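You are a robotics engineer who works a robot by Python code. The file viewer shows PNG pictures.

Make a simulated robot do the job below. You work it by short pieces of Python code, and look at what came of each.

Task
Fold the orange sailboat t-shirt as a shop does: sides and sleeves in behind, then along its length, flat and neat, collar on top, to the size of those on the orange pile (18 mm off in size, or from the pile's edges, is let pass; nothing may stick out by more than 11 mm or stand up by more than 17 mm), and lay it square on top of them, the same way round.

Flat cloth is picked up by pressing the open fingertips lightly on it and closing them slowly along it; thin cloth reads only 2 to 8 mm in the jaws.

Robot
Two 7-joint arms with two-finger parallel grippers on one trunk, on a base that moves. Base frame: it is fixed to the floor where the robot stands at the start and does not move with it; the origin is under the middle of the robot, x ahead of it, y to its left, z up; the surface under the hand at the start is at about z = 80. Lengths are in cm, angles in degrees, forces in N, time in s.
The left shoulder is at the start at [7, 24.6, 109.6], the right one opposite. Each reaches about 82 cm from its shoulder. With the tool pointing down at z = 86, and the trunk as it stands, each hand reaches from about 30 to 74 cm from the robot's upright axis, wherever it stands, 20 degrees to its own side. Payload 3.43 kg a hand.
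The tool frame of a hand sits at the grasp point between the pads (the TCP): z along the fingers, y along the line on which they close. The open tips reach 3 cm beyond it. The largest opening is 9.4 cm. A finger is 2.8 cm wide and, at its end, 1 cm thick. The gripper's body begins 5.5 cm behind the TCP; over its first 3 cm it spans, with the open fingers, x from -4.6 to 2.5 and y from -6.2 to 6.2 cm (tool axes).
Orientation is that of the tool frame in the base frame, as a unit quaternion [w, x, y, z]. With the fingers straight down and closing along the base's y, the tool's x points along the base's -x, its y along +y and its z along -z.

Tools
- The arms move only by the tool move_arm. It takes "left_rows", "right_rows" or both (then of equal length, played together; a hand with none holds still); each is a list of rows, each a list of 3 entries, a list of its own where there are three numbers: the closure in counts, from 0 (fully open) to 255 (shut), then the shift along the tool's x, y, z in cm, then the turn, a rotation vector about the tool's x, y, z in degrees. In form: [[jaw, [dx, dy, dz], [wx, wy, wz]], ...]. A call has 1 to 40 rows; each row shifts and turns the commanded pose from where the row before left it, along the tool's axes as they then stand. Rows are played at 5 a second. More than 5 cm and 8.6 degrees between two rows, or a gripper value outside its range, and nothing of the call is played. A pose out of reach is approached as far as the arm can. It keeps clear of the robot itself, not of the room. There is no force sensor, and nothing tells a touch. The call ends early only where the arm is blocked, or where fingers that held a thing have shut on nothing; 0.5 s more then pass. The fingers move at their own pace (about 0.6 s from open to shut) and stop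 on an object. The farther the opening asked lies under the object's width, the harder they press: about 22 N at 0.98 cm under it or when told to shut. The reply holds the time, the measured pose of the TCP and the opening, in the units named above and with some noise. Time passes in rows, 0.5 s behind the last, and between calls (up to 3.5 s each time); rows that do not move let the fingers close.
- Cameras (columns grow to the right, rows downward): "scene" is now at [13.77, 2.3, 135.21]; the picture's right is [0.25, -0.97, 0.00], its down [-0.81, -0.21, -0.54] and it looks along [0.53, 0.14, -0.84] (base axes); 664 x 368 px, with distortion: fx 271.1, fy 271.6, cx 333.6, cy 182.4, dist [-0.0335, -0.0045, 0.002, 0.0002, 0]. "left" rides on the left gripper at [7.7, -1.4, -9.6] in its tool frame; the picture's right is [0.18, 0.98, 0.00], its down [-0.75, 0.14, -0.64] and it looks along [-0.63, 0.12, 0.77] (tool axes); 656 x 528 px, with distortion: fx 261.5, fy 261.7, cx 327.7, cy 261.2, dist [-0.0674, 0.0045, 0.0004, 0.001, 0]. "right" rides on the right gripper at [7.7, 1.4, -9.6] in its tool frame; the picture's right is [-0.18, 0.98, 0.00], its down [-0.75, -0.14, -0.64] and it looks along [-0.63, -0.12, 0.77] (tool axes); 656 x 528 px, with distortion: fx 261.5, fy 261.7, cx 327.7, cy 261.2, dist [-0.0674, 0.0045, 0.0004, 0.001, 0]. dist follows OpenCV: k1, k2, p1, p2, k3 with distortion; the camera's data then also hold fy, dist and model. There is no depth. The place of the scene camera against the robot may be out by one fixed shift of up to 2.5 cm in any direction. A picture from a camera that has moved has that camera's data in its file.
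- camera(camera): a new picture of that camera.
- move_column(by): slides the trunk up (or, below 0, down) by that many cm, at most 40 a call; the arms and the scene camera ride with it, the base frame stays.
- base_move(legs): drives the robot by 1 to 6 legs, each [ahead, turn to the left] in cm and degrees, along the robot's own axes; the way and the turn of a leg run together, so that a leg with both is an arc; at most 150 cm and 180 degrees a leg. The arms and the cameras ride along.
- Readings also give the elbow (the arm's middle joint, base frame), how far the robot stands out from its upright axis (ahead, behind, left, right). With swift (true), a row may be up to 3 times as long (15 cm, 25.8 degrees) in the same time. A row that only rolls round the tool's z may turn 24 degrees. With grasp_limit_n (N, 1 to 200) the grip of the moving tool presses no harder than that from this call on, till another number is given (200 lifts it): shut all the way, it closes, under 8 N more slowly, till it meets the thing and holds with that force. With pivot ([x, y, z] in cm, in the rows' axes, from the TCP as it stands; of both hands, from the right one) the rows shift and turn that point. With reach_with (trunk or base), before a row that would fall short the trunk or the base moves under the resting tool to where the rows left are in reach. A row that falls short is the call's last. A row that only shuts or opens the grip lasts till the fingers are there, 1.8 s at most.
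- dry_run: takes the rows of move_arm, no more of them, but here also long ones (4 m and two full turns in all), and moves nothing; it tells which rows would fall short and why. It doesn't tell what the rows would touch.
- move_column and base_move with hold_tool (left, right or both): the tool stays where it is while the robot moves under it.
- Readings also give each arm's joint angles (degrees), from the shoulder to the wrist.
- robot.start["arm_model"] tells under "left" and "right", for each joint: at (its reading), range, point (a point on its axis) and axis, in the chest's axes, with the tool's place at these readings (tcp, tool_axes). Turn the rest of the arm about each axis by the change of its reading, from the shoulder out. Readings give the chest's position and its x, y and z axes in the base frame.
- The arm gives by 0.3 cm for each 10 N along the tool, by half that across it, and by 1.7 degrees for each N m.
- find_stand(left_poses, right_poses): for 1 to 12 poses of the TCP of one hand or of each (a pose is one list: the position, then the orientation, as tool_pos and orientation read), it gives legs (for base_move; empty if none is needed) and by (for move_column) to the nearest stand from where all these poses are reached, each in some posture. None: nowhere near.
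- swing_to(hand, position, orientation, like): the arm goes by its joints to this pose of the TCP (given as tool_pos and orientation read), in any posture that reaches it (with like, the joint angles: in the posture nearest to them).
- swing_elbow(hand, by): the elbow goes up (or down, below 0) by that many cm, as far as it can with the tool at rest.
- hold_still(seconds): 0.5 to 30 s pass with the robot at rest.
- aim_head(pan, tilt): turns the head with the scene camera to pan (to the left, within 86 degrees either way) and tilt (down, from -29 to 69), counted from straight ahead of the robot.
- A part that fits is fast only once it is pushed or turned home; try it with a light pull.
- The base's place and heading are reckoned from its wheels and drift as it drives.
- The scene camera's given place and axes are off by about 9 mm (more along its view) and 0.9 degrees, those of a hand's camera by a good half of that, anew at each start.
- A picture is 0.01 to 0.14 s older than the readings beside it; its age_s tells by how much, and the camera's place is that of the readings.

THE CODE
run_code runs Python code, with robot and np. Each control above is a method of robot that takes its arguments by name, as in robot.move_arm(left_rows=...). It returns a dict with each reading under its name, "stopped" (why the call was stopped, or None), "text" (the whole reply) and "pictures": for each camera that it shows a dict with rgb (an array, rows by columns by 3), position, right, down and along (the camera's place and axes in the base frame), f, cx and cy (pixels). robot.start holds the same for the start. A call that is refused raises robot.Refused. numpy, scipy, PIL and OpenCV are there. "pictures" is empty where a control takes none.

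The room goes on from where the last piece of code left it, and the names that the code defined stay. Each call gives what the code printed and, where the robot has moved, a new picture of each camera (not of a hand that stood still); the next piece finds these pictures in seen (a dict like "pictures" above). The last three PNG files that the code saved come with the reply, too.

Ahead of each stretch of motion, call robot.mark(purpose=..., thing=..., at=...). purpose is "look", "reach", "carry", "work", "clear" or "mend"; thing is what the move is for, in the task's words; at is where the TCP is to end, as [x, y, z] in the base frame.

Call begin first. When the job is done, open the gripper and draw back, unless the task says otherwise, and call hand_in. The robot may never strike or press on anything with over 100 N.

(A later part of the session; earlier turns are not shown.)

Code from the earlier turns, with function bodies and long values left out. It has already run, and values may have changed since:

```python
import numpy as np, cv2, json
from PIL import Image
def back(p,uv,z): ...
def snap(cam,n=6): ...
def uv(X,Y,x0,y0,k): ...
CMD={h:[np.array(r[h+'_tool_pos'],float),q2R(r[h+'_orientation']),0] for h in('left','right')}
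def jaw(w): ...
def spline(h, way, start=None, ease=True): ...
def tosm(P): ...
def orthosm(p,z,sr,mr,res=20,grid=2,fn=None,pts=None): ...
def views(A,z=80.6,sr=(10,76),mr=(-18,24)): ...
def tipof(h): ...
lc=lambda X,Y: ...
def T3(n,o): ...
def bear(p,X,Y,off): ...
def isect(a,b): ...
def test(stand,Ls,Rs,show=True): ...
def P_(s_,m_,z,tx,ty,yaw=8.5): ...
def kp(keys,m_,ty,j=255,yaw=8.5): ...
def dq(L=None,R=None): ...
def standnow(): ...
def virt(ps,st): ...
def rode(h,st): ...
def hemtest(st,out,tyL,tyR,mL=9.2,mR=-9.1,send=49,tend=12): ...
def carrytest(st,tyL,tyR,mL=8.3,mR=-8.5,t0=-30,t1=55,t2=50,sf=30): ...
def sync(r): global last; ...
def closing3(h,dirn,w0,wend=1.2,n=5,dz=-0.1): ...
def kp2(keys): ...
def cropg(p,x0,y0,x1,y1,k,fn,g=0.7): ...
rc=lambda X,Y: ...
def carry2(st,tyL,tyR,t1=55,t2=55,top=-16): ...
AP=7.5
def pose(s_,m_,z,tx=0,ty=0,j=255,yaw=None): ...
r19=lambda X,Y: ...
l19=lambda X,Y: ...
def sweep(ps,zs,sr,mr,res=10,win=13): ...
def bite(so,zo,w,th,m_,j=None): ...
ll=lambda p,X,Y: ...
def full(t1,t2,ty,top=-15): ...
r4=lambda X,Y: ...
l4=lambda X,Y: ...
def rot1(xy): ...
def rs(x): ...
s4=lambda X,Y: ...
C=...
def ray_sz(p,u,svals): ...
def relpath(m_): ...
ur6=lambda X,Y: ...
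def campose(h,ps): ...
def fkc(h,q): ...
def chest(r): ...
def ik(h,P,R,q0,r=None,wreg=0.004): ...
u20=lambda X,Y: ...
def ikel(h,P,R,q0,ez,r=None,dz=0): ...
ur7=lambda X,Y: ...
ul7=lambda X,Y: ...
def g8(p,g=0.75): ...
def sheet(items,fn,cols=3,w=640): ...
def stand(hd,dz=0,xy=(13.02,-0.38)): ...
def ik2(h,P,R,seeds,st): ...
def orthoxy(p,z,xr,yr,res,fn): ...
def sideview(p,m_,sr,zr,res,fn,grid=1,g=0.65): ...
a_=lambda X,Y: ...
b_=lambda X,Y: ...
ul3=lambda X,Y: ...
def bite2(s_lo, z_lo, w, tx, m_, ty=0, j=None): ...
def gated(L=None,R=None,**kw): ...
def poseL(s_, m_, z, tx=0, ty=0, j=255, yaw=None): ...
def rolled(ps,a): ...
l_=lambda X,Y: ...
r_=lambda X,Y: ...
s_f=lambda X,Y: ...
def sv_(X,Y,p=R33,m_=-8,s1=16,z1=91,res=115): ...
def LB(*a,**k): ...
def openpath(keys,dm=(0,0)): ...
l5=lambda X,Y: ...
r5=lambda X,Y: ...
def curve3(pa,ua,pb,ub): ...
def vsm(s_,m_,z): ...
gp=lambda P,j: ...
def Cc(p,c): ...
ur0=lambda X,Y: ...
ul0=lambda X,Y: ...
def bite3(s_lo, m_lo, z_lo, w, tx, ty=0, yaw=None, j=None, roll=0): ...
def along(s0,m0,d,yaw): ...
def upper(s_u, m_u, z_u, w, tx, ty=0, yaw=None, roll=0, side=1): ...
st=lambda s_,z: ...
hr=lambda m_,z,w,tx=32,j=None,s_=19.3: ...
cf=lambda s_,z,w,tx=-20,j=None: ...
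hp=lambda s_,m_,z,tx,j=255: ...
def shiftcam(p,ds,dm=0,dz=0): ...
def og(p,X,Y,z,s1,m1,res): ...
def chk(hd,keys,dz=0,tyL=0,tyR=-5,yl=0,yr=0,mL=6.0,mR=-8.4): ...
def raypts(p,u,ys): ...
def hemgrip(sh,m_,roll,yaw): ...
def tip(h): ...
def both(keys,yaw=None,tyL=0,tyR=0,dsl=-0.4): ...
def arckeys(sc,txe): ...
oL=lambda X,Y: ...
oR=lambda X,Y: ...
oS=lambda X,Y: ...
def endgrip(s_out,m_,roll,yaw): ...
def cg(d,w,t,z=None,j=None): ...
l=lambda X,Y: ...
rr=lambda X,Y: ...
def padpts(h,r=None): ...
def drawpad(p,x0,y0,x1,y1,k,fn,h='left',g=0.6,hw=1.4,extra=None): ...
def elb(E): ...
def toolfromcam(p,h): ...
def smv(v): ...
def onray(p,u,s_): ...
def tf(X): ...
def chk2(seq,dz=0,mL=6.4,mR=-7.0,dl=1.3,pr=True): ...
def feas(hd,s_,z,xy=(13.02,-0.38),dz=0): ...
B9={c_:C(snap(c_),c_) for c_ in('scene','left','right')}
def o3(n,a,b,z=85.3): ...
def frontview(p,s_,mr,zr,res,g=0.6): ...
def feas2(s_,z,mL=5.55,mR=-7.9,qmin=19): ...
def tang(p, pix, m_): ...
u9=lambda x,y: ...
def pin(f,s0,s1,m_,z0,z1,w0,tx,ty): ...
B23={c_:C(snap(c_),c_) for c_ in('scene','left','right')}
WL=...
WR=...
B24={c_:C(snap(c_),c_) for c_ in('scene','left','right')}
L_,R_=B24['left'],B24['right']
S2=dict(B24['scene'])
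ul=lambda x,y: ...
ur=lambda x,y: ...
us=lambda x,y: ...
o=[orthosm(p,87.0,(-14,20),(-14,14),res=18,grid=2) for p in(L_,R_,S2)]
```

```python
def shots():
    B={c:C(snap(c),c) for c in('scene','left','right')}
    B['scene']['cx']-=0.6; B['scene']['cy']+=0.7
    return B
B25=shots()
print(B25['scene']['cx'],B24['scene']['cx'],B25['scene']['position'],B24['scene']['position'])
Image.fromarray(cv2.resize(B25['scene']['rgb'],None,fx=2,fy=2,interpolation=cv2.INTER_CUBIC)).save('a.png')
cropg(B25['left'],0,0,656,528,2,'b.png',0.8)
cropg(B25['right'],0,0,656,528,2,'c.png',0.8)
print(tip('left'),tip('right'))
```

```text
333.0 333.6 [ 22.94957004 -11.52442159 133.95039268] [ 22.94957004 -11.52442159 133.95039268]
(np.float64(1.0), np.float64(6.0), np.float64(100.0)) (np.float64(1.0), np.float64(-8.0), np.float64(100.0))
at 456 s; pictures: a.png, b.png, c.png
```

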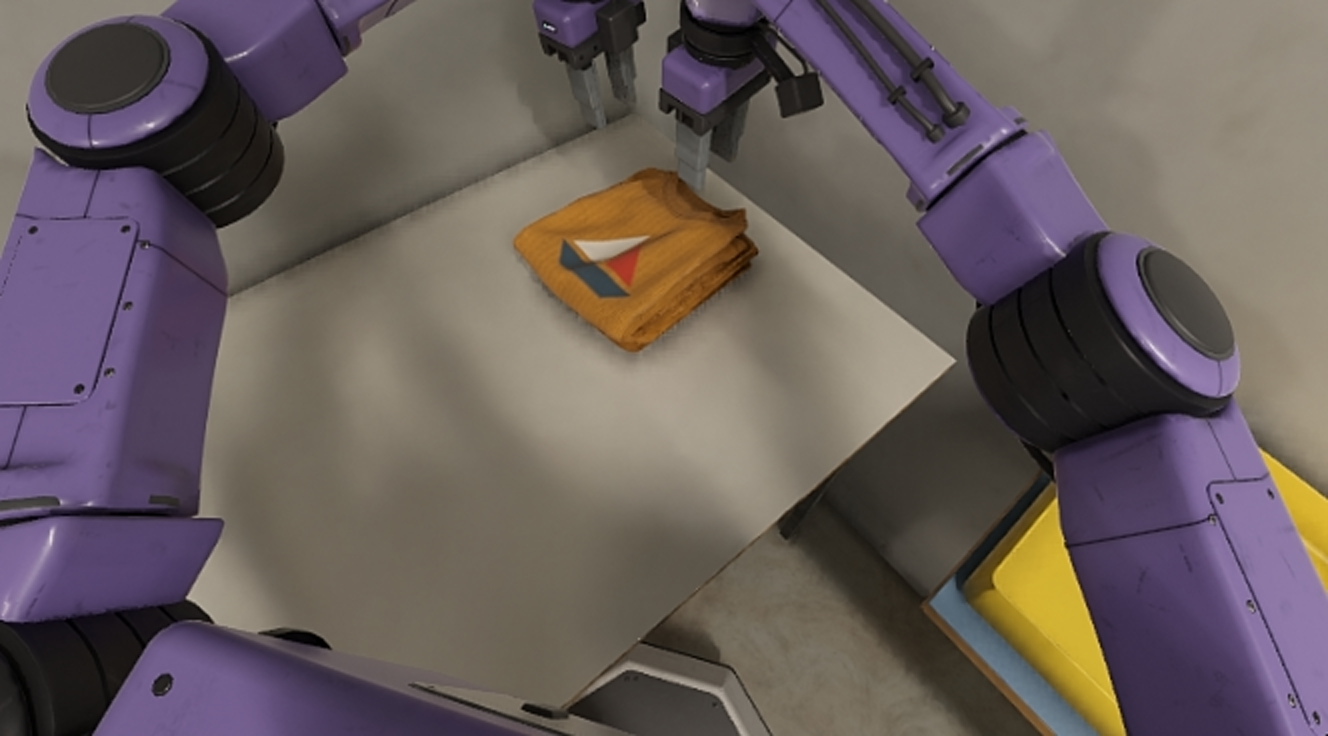

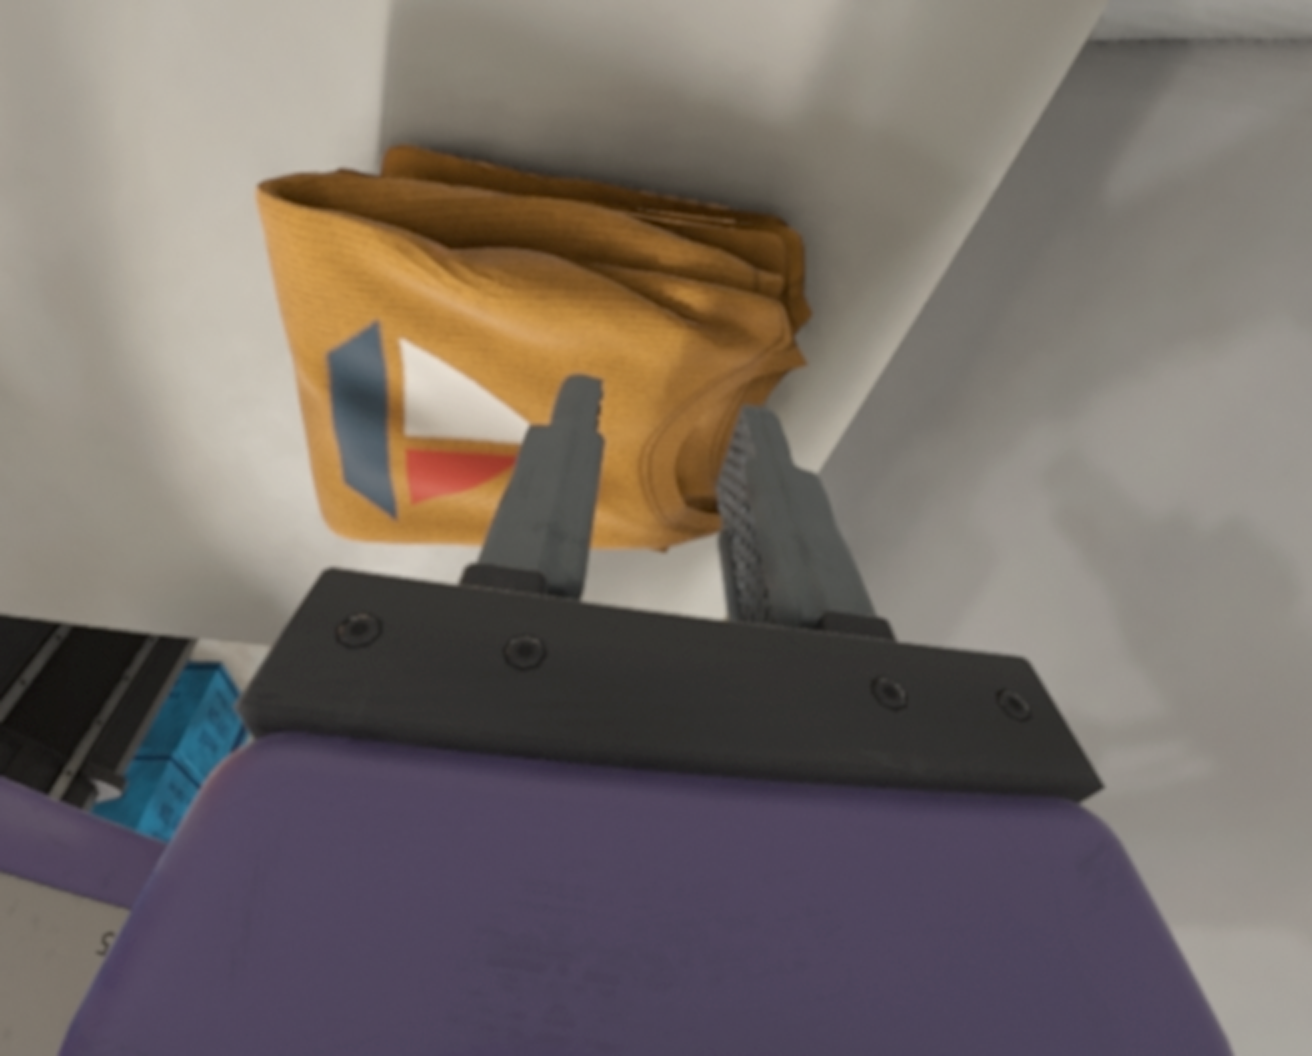

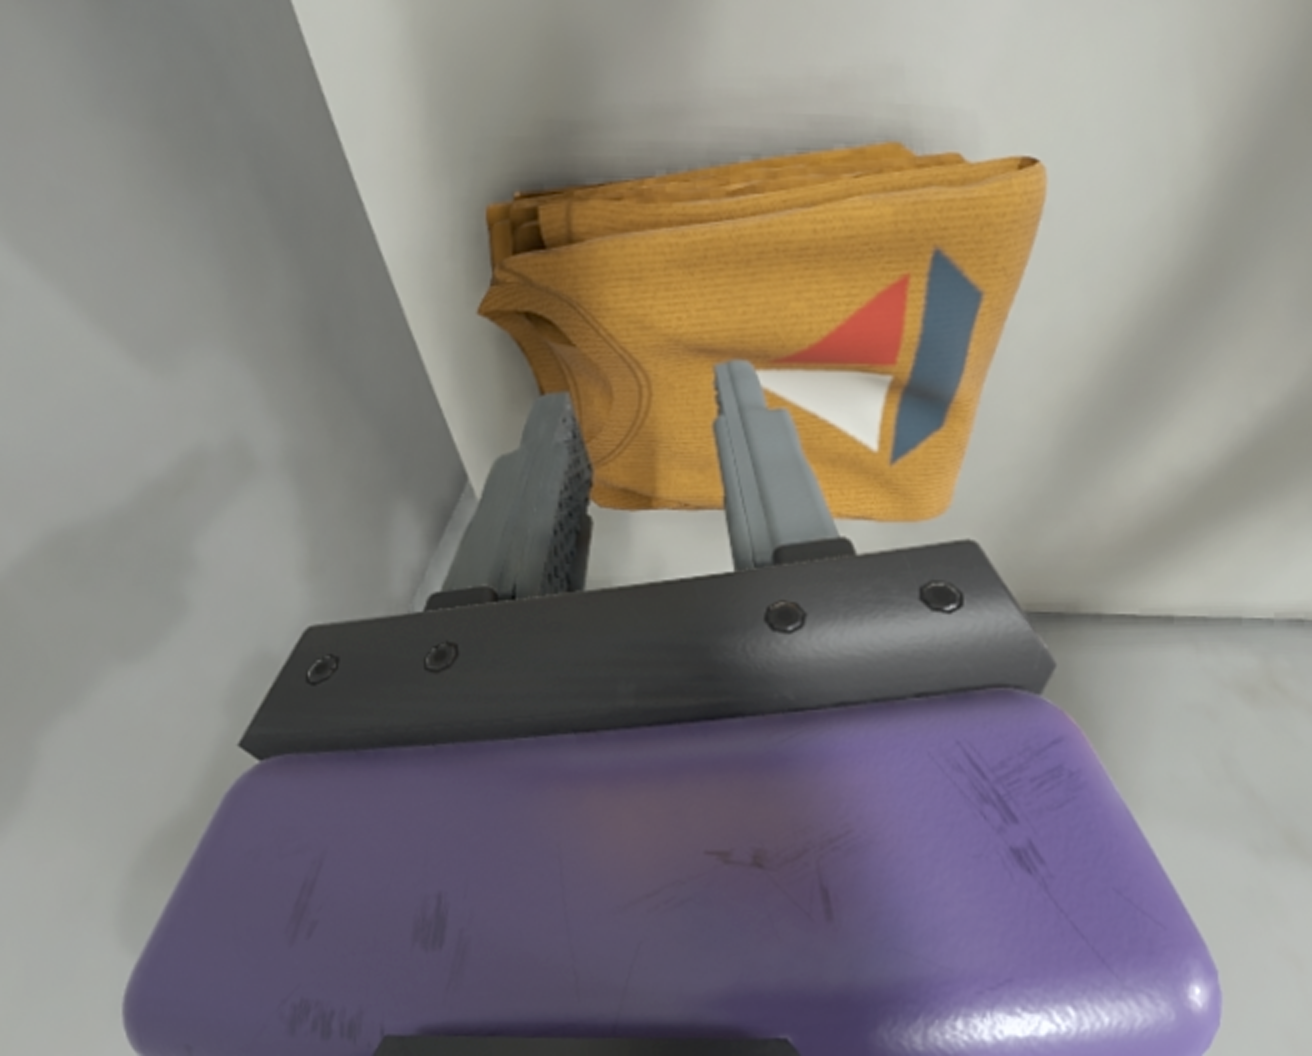

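```python
cropg(B25['left'],120,60,420,290,5,'a.png',0.7)
cropg(B25['right'],230,60,530,270,5,'b.png',0.8)
cropg(B25['scene'],245,70,395,185,9,'c.png',0.7)
for c in B25: print(c,tosm(B25[c]['position']).round(2),B25[c]['position'][2].round(2))
```

```text
scene [ 37.82 -35.56] 133.95
left [ 4.37 12.9 ] 112.33
right [  3.79 -16.62] 111.91
at 456 s; pictures: a.png, b.png, c.png
```

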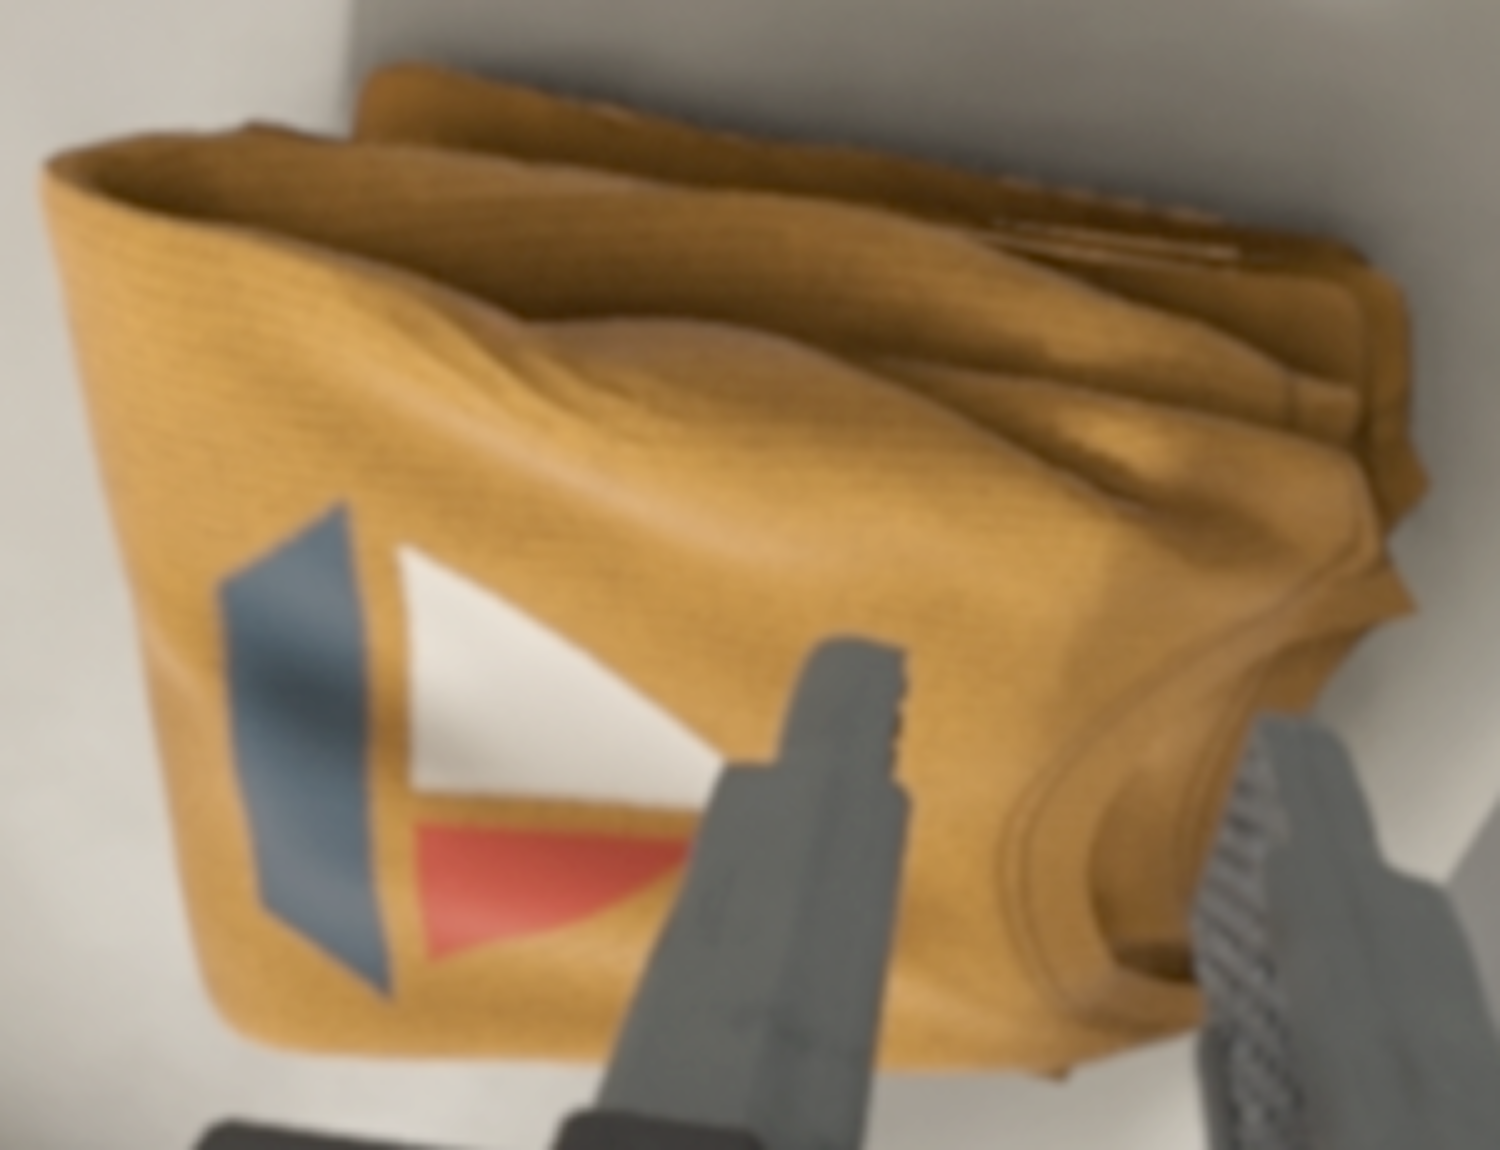

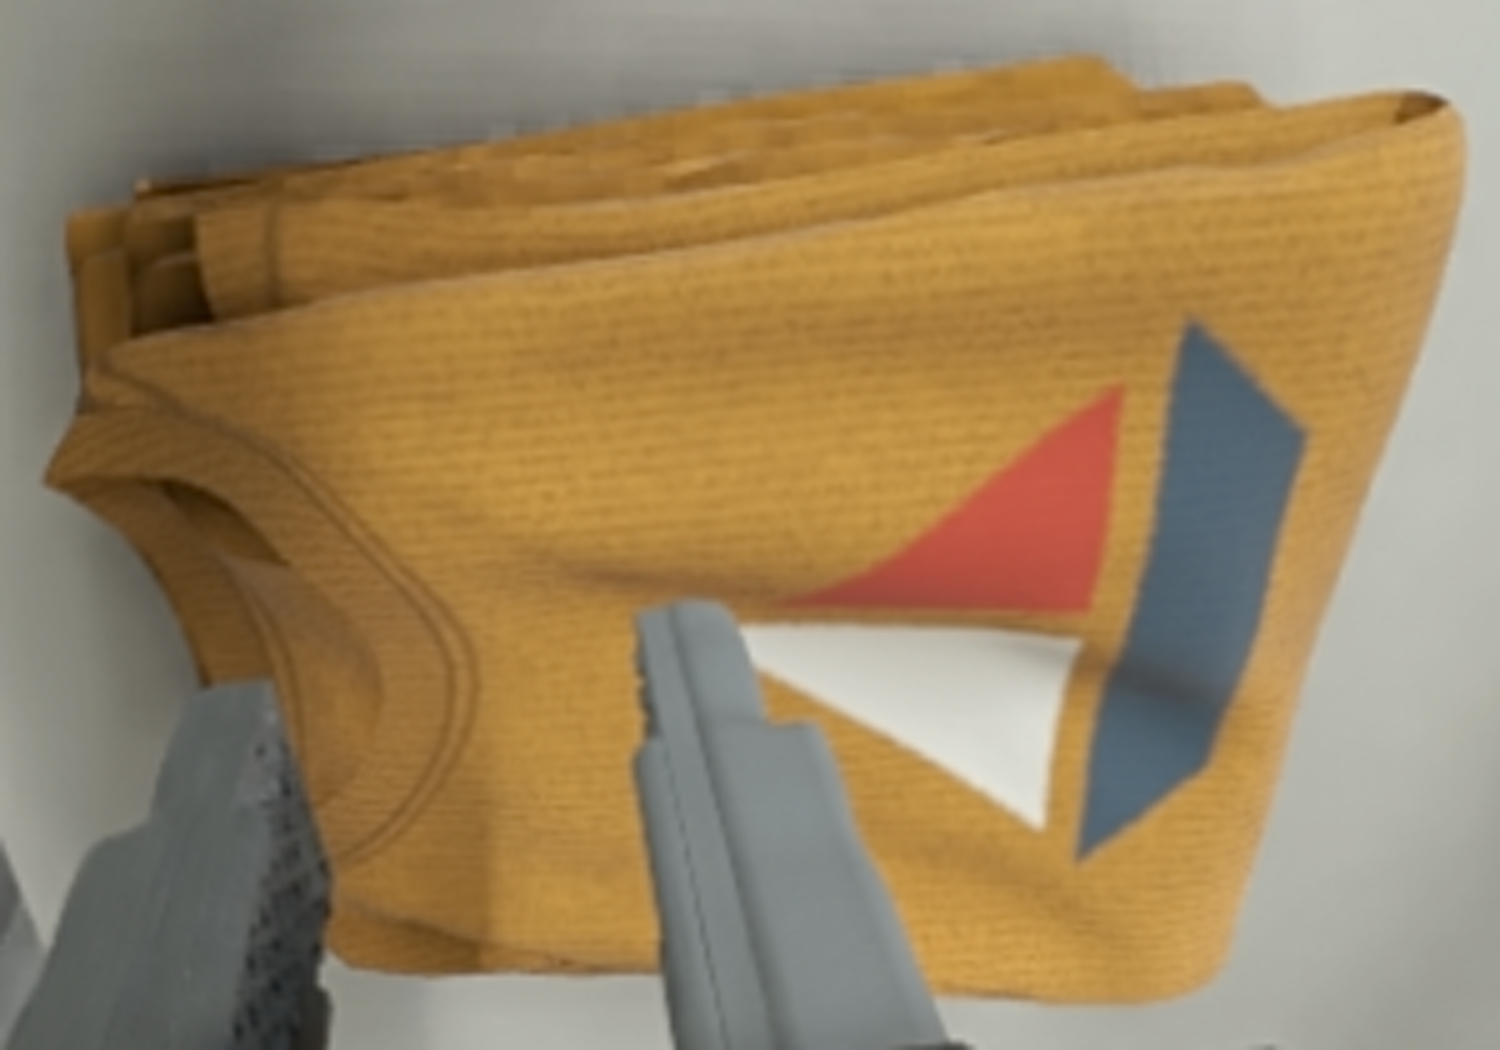

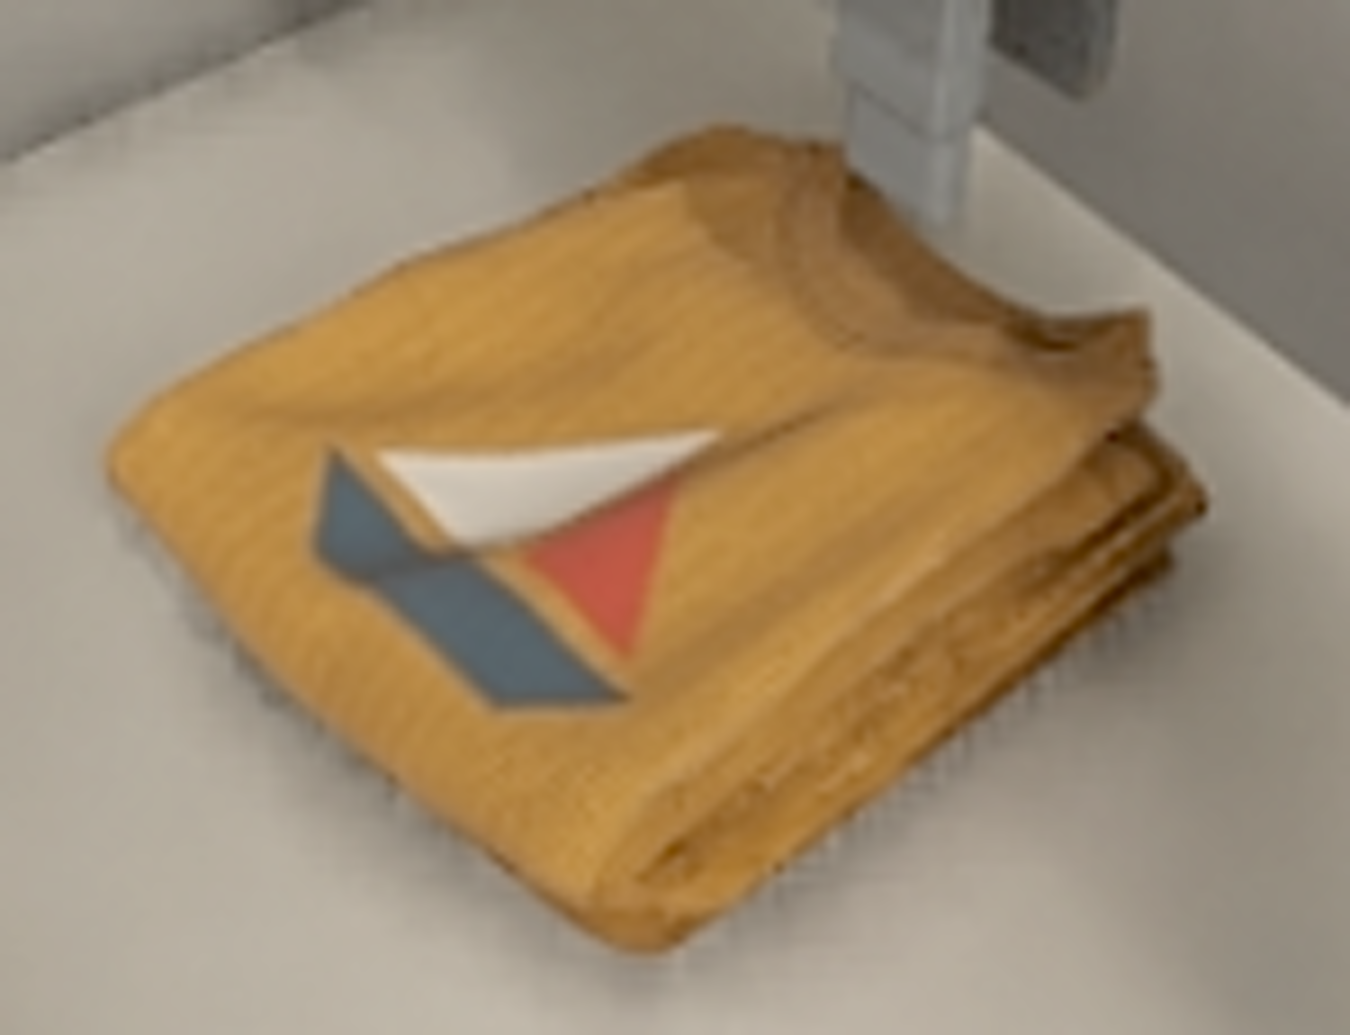

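```python
def sil(p,pts,x0,y0,k):
    U=np.array([uv(X,Y,x0,y0,k) for X,Y in pts])
    A=back(p,U,87.0); B=back(p,U,91.0)
    return tosm(A),tosm(B)
def atz(S,s,z):
    A,B=S; Q=A+(B-A)*(z-87)/4; o=np.argsort(Q[:,0]); 
    return np.interp(s,Q[o,0],Q[o,1],left=np.nan,right=np.nan)
SL=sil(B25['left'],[(50,175),(150,215),(250,235),(350,262),(450,292),(530,322),(600,320),(700,316),(780,332),(860,362),(950,410),(1050,468),(1130,512)],120,60,5)
SL2=sil(B25['left'],[(860,357),(1000,375),(1150,400),(1300,440),(1360,470)],120,60,5)
SL3=sil(B25['left'],[(60,155),(150,132),(250,135),(350,142),(500,157),(700,185),(850,203),(980,238),(1130,298),(1280,368),(1355,388)],120,60,5)
SR=sil(B25['right'],[(340,900),(450,945),(560,960),(660,974),(940,990),(1100,1000),(1190,990)],230,60,5)
SS=sil(B25['scene'],[(110,460),(180,395),(290,330),(400,268),(520,222),(610,195),(680,180)],245,70,9)
for s in(14,12,10,8,6,4,2,0,-2,-4,-6):
    print(s,' | '.join(n+' '+' '.join('%5.2f'%atz(S,s,z) for z in zs) for n,S,zs in(('L',SL,(88,89,90)),('Lsh',SL2,(88,)),('Llow',SL3,(86.8,)),('R',SR,(89,89.5,90,90.5)),('S',SS,(89,89.5,90,90.5)))))
NR=sil(B25['right'],[(110,350),(210,322),(340,297),(500,268),(700,240),(900,205),(1050,180),(1250,168),(1400,125)],230,60,5)
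NR2=sil(B25['right'],[(195,212),(280,200),(400,207),(550,205),(700,192),(850,168),(1000,135),(1200,115),(1400,92)],230,60,5)
for s in(14,12,10,8,6,4,2,0,-2,-4,-6):
    print(s,'top near',[round(atz(NR,s,z),2) for z in(88,88.5,89)],'low near',[round(atz(NR2,s,z),2) for z in(86.5,87)])
```

```text
14 L  7.62  7.91  8.24 | Lsh   nan | Llow  8.67 | R  9.08  8.50  7.93   nan | S  8.32  7.89  7.45  7.02
12 L  7.42  7.69  7.96 | Lsh   nan | Llow  8.84 | R  9.09  8.56  8.03  7.50 | S  8.62  8.11  7.60  7.10
10 L  7.11  7.39  7.66 | Lsh   nan | Llow  8.94 | R  8.70  8.17  7.65  7.12 | S  8.51  8.00  7.49  6.98
8 L  6.84  7.06  7.29 | Lsh   nan | Llow  9.00 | R  8.32  7.79  7.26  6.74 | S  8.38  7.86  7.35  6.83
6 L  7.19  7.41  7.64 | Lsh   nan | Llow  9.04 | R  7.94  7.42  6.89  6.36 | S  8.22  7.70  7.18  6.64
4 L  7.12  7.36  7.59 | Lsh   nan | Llow  9.14 | R  7.57  7.04  6.52  5.99 | S  7.85  7.26  6.67  6.08
2 L  6.59  6.82  7.04 | Lsh  7.02 | Llow  9.07 | R  7.20  6.67  6.14  5.62 | S  7.29  6.70  6.08  5.45
0 L  5.87  6.09  6.31 | Lsh  7.07 | Llow  8.81 | R  6.61  6.07  5.54  5.01 | S  6.57  5.93  5.30  4.64
-2 L  5.16  5.39   nan | Lsh  7.08 | Llow  8.44 | R  5.99  5.45  4.92  4.39 | S  5.65  4.96  4.27   nan
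-4 L   nan   nan   nan | Lsh  6.95 | Llow  8.00 | R  5.07  4.47  3.87  3.26 | S   nan   nan   nan   nan
-6 L   nan   nan   nan | Lsh  6.67 | Llow  7.72 | R   nan   nan   nan   nan | S   nan   nan   nan   nan
14 top near [np.float64(-9.44), np.float64(-9.63), np.float64(-9.81)] low near [np.float64(-9.66), np.float64(-9.8)]
12 top near [np.float64(-9.26), np.float64(-9.4), np.float64(-9.55)] low near [np.float64(-9.69), np.float64(-9.82)]
10 top near [np.float64(-9.4), np.float64(-9.54), np.float64(-9.68)] low near [np.float64(-9.76), np.float64(-9.89)]
8 top near [np.float64(-9.39), np.float64(-9.55), np.float64(-9.7)] low near [np.float64(-9.73), np.float64(-9.87)]
6 top near [np.float64(-9.35), np.float64(-9.5), np.float64(-9.66)] low near [np.float64(-9.63), np.float64(-9.77)]
4 top near [np.float64(-9.31), np.float64(-9.47), np.float64(-9.62)] low near [np.float64(-9.64), np.float64(-9.78)]
2 top near [np.float64(-9.36), np.float64(-9.52), np.float64(-9.67)] low near [np.float64(-9.8), np.float64(-9.93)]
0 top near [np.float64(-9.4), np.float64(-9.55), np.float64(-9.7)] low near [np.float64(-10.07), np.float64(-10.21)]
-2 top near [np.float64(-9.39), np.float64(-9.54), np.float64(-9.69)] low near [np.float64(-10.44), np.float64(-10.59)]
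-4 top near [np.float64(-9.38), np.float64(-9.53), np.float64(-9.68)] low near [np.float64(-10.78), np.float64(-10.9)]
-6 top near [np.float64(-9.29), np.float64(-9.42), np.float64(-9.56)] low near [np.float64(nan), np.float64(nan)]
at 456 s; pictures: none, as the robot has not moved
```

```python
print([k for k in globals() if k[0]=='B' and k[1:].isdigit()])
ims=[]
for c in B9:
    print(c,tosm(B9[c]['position']).round(1),B9[c]['position'][2].round(1))
for i,c in enumerate(list(B9)[:3]):
    orthosm(B9[c],85.6,(-14,20),(-14,14),res=30,grid=2,fn='abc'[i]+'.png')
```

```text
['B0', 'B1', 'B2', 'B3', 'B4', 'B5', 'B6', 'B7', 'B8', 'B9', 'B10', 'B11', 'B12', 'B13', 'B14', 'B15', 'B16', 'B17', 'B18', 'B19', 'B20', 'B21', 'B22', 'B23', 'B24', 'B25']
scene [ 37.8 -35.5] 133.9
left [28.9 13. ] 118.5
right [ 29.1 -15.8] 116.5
at 456 s; pictures: a.png, b.png, c.png
```

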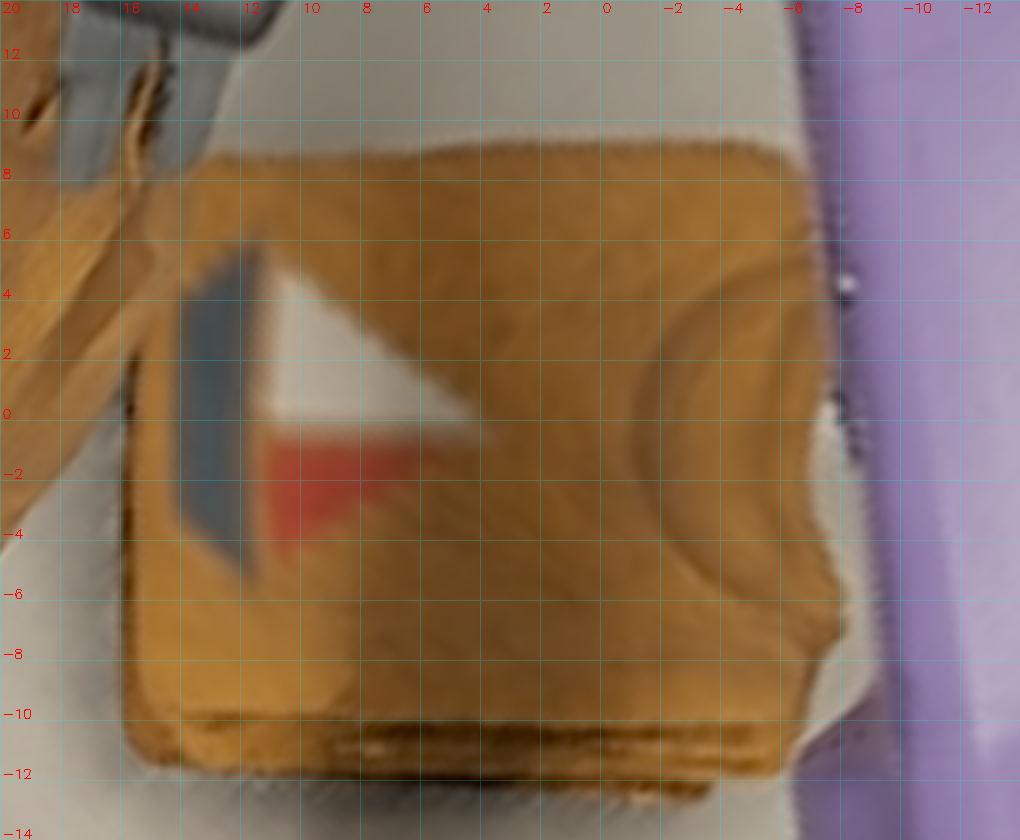

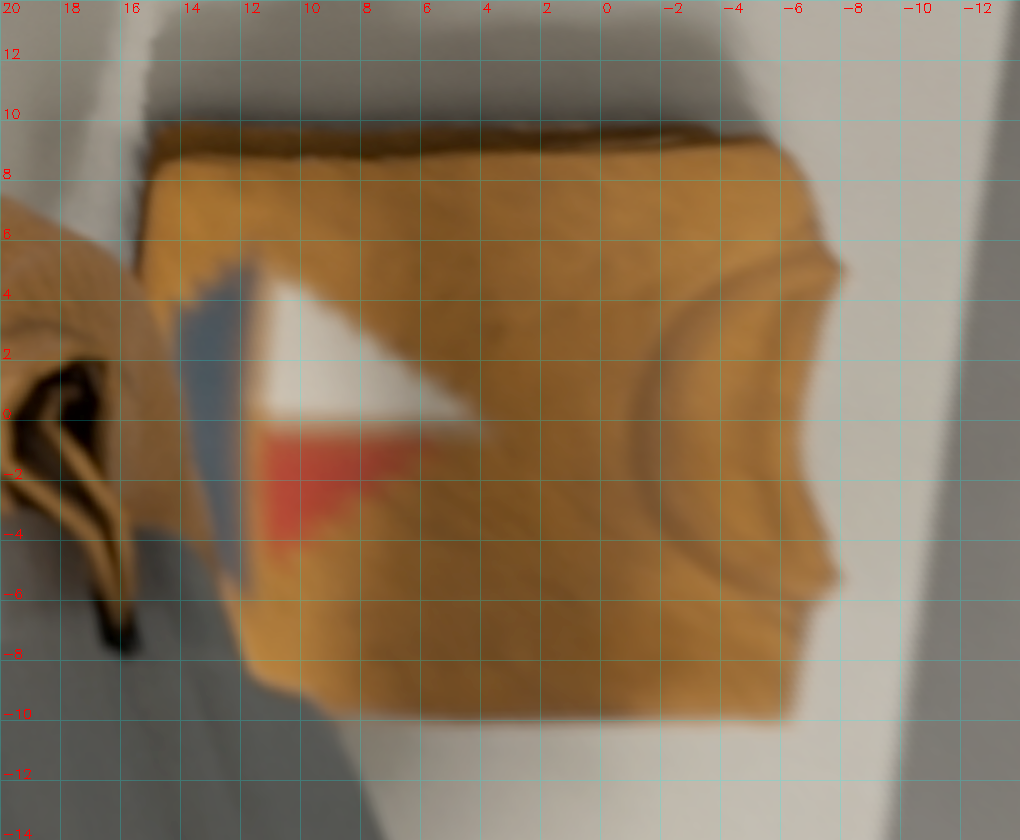

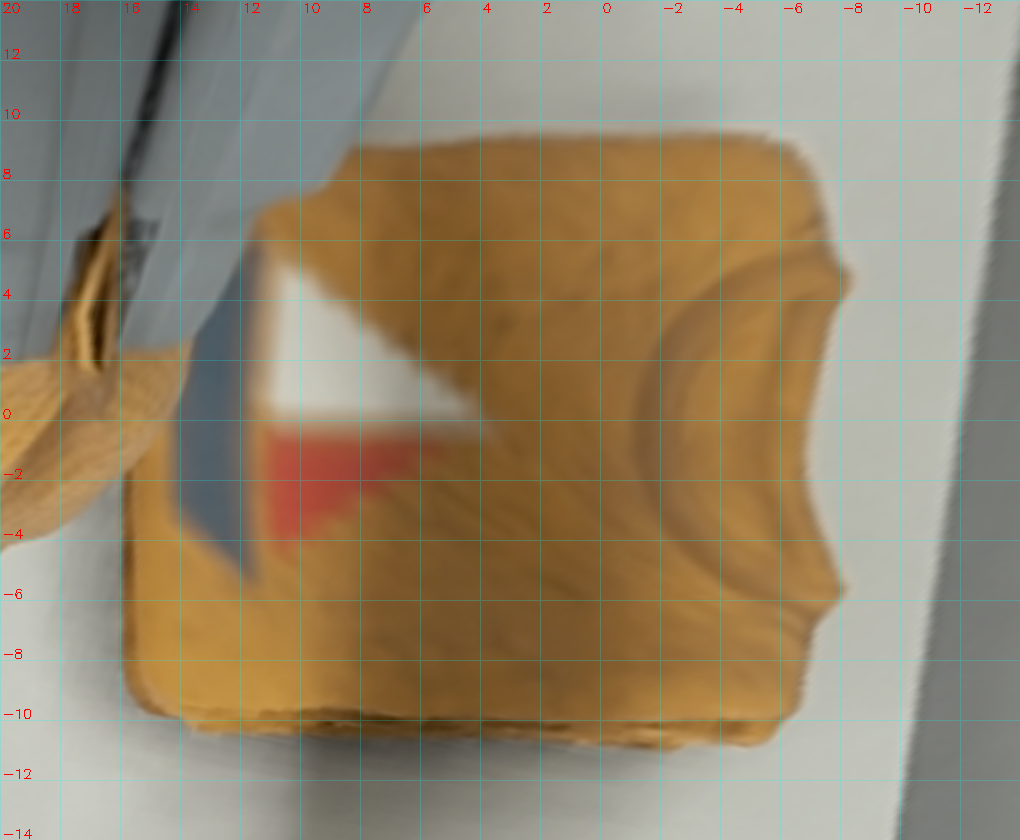

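```python
robot.mark(purpose='reach',thing='orange sailboat t-shirt',at=[float(v) for v in poseL(4.5,4.3,88.1,0,0)[0]])
J=jaw(8.0)
L=spline('left',[(5,*poseL(4.3,4.4,92.0,1,0,J)),(10,*poseL(4.5,4.3,88.1,0,0,J))])
r=gated(L,None)
print(r['text'][:900])
print(CMD['left'][0])
B26=shots()
cropg(B26['left'],60,20,560,330,3,'a.png',0.7)
cropg(B26['right'],230,60,530,270,5,'b.png',0.8)
cropg(B26['scene'],245,70,395,185,9,'c.png',0.7)
```

```text
every row is in reach {'left': (np.float64(2.25), np.float64(1.68))}
t 458.2 stopped None chest [13.02, -0.37, 109.55]
left [ 66.81 -39.38  91.17] off [-0.01 -0.02  0.07] [ 0.1 -0.1 -0. ] w 8.01 q [100.6, 29.1, 72.1, 63.7, -45.4, -99.9, -55.1] elbow [61.9, -6.4, 113.6]
right [ 54.74 -44.2  102.95] off [ 0.01 -0.03 -0.02] [-0.  -0.3  0.1] w 3.89 q [95.4, -12.3, 109.8, 39.1, -64.1, -122.0, 29.5] elbow [20.3, -37.6, 113.2]
time: 458.2
left_tool_pos: [66.81, -39.38, 91.17]
left_orientation: [-0.001, 0.998, 0.065, 0.001]
left_width: 8.01
left_joint angles: [100.6, 29.1, 72.1, 63.7, -45.4, -99.9, -55.1]
left_elbow: [61.9, -6.4, 113.6]
right_tool_pos: [54.74, -44.2, 102.95]
right_orientation: [0.058, -0.069, 0.995, -0.049]
right_width: 3.89
right_joint angles: [95.4, -12.3, 109.8, 39.1, -64.1, -122.0, 29.5]
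right_elbow: [20.3, -37.6, 113.2]
left joints allow a turn about the tool's z of: [130.0, -270.0]
trunk travel left (down, up): [-67.6, 16.4]
robot x, y, heading: [12.89, -0.27, -54.5]
stands out: [69.0, 27.0, 44.0, 31.0]
chest position: [13.02, -0.37, 109.55]
chest axes: [[0.5827, -0.8127, 0.0], [0.8127, 0.5827, -0.0002], [0.0001, 0.0001, 1.0]]
head pan, tilt: [14.7, 57.1]
[ 66.815029   -39.35811841  91.1       ]
at 458 s; pictures: scene, left, a.png, b.png, c.png
```

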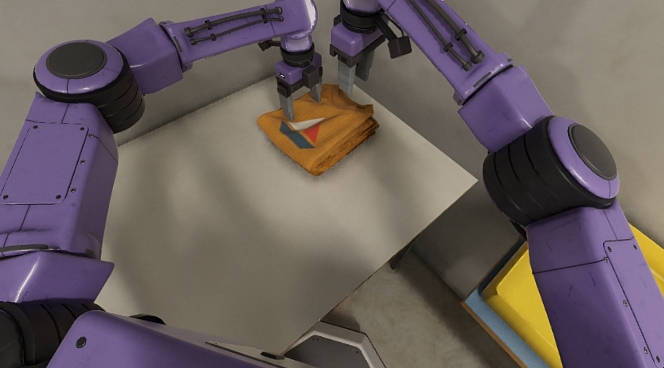

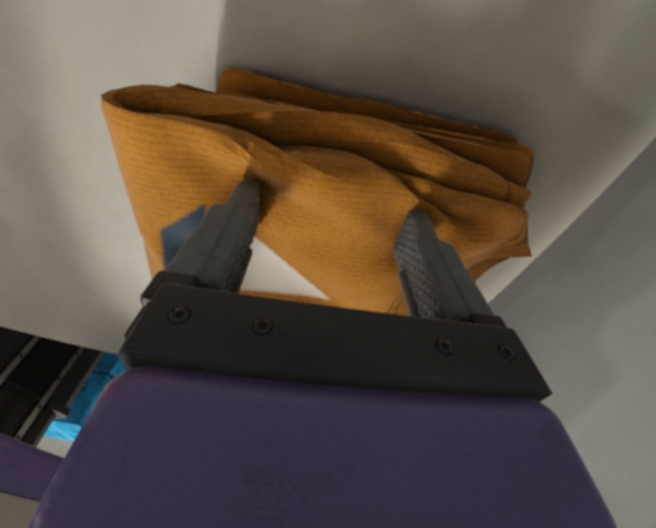

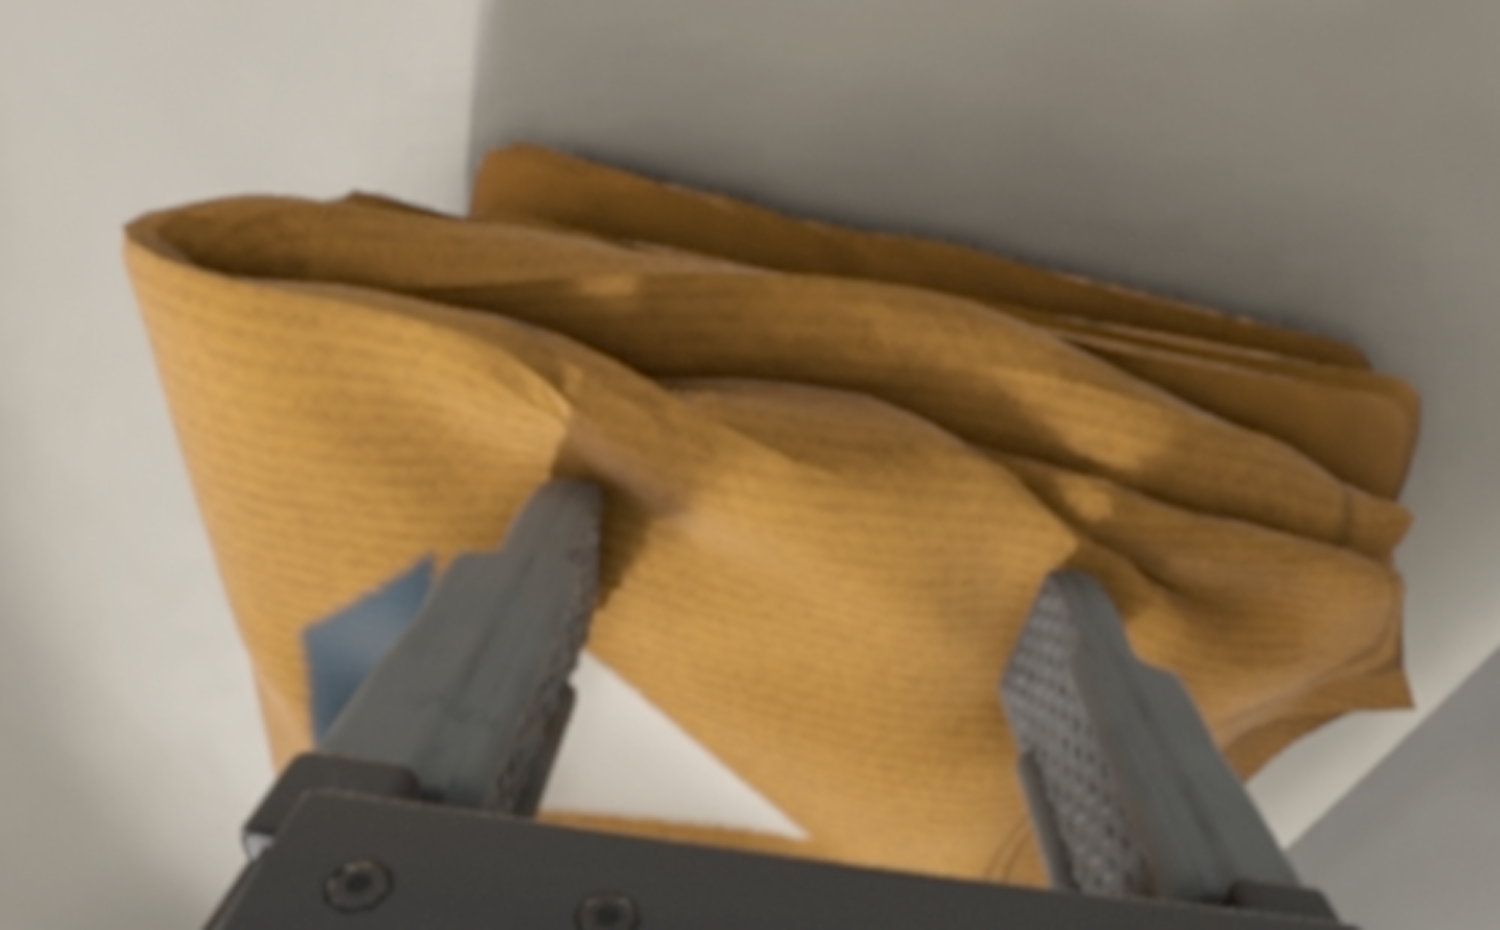

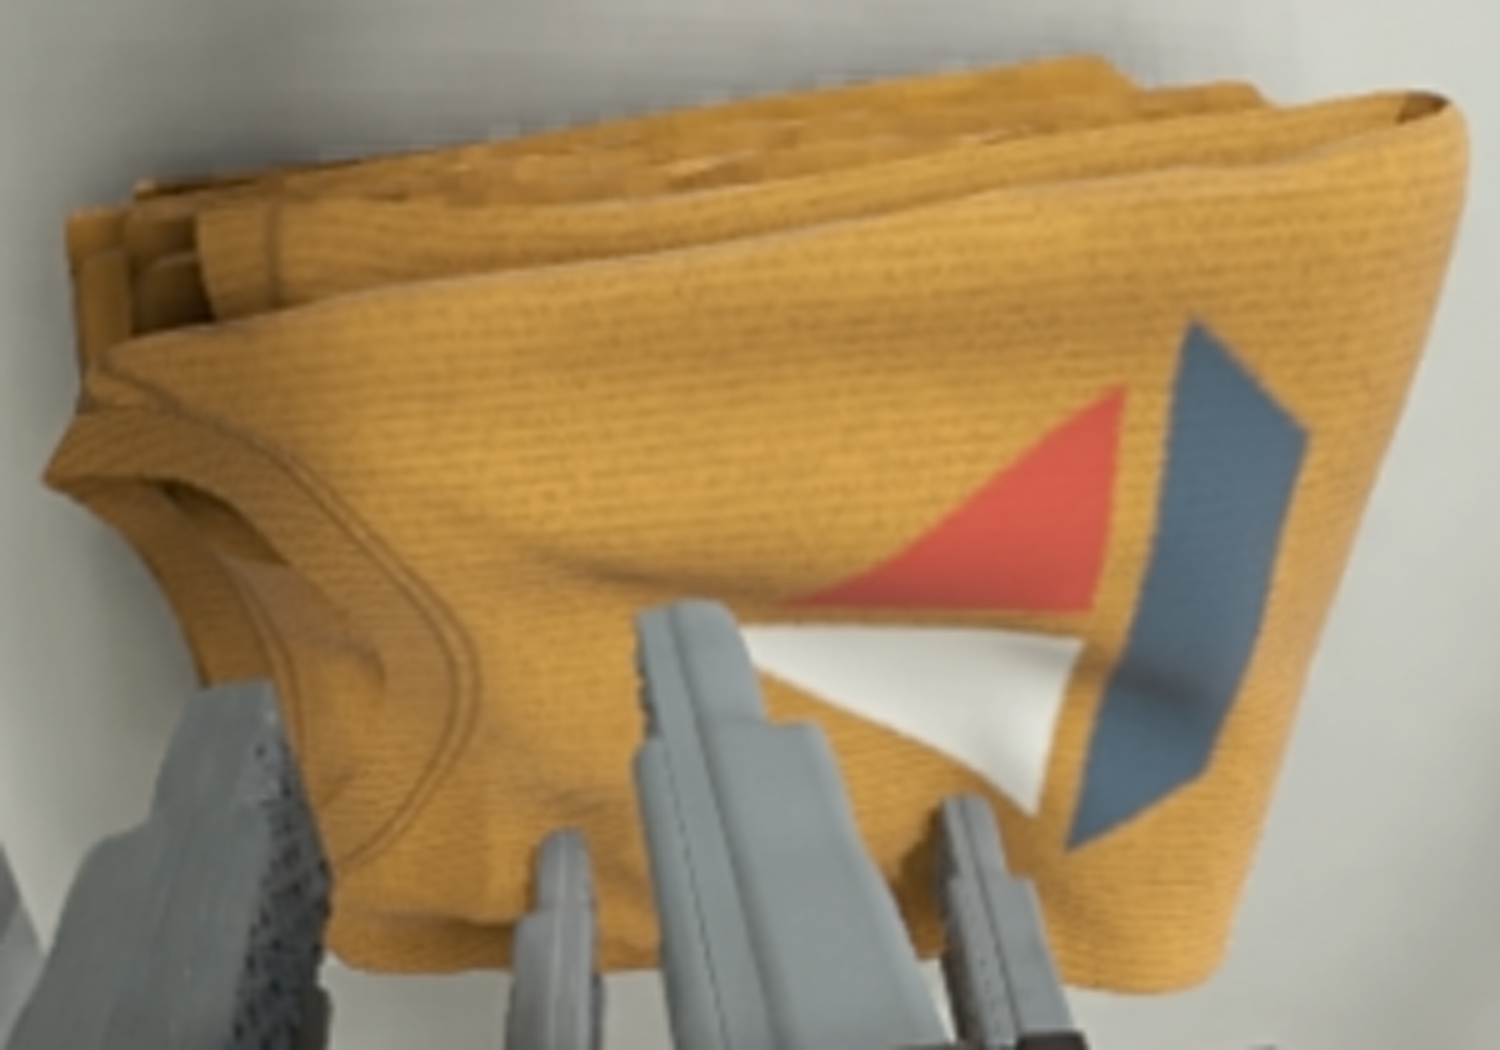

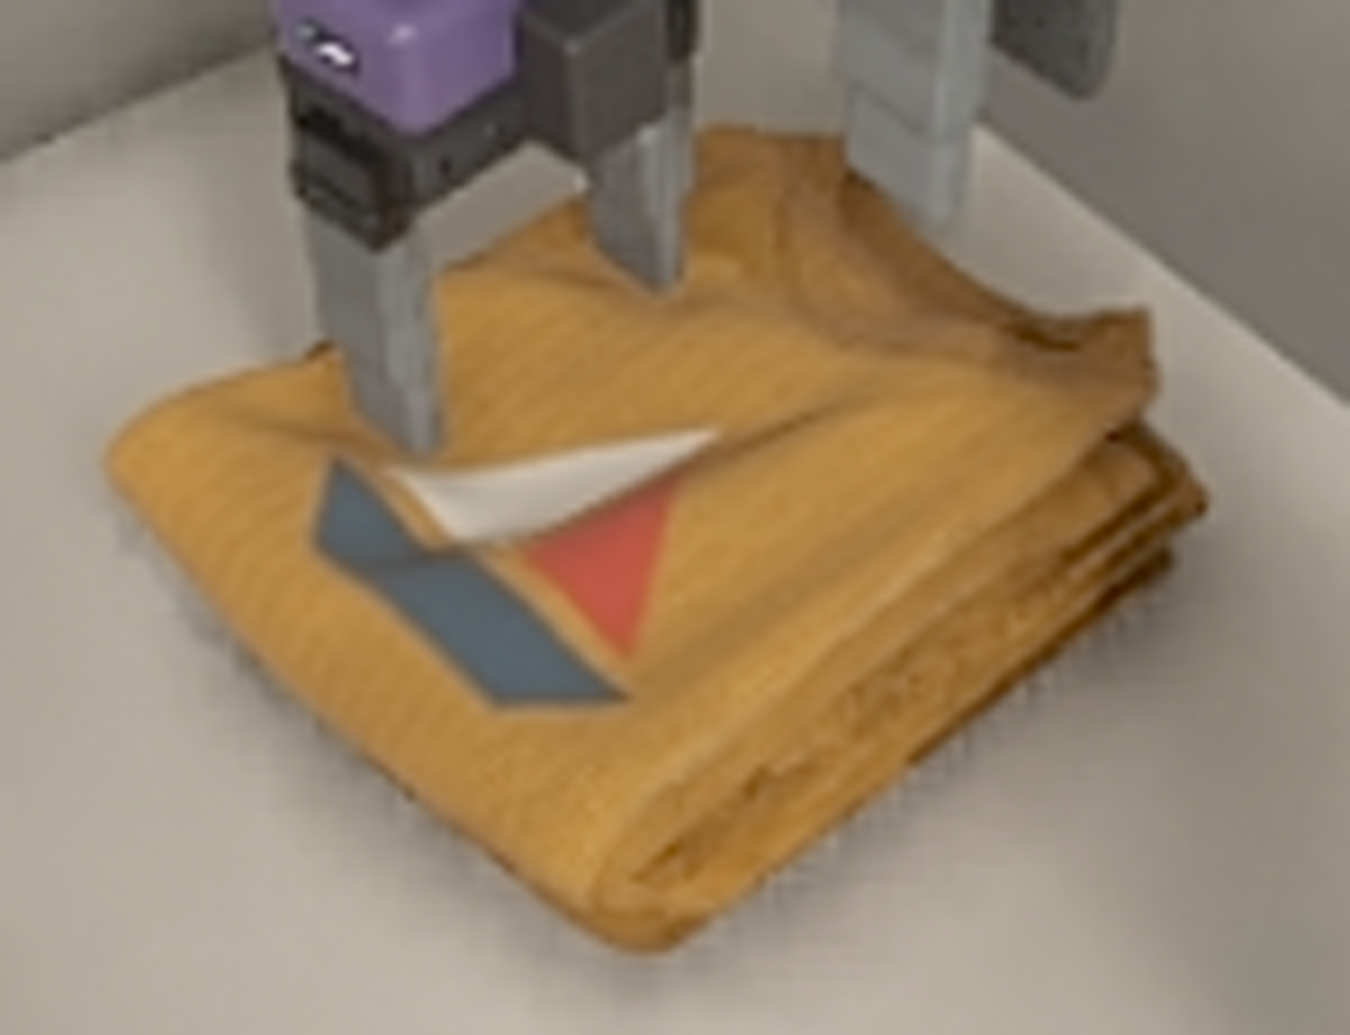

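```python
robot.mark(purpose='work',thing='orange sailboat t-shirt',at=[float(v) for v in poseL(4.4,5.9,87.85,0,0)[0]])
L=[poseL(4.5-0.1*f,4.3+1.6*f,z,0,0,J) for f,z in((0.1,87.95),(0.35,87.87),(0.65,87.85),(0.9,87.85),(1,87.85))]
r=gated(L,None)
B27=shots()
cropg(B27['left'],60,20,560,330,3,'a.png',0.7)
cropg(B27['right'],230,60,530,270,5,'b.png',0.8)
cropg(B27['scene'],245,70,395,185,9,'c.png',0.7)
```

```text
every row is in reach {'left': (np.float64(0.48), np.float64(0.0))}
t 459.7 stopped None chest [13.0, -0.38, 109.56]
left [ 68.39 -39.26  90.94] off [-0.02 -0.01  0.09] [ 0.1 -0.1 -0. ] w 8.01 q [99.0, 29.1, 73.8, 60.5, -46.1, -101.0, -57.3] elbow [62.0, -6.5, 112.9]
right [ 54.71 -44.21 102.96] off [-0.02 -0.04 -0.01] [-0.  -0.3  0. ] w 3.89 q [95.4, -12.3, 109.8, 39.1, -64.1, -122.0, 29.5] elbow [20.3, -37.6, 113.2]
at 472 s; pictures: scene, left, a.png, b.png, c.png
```

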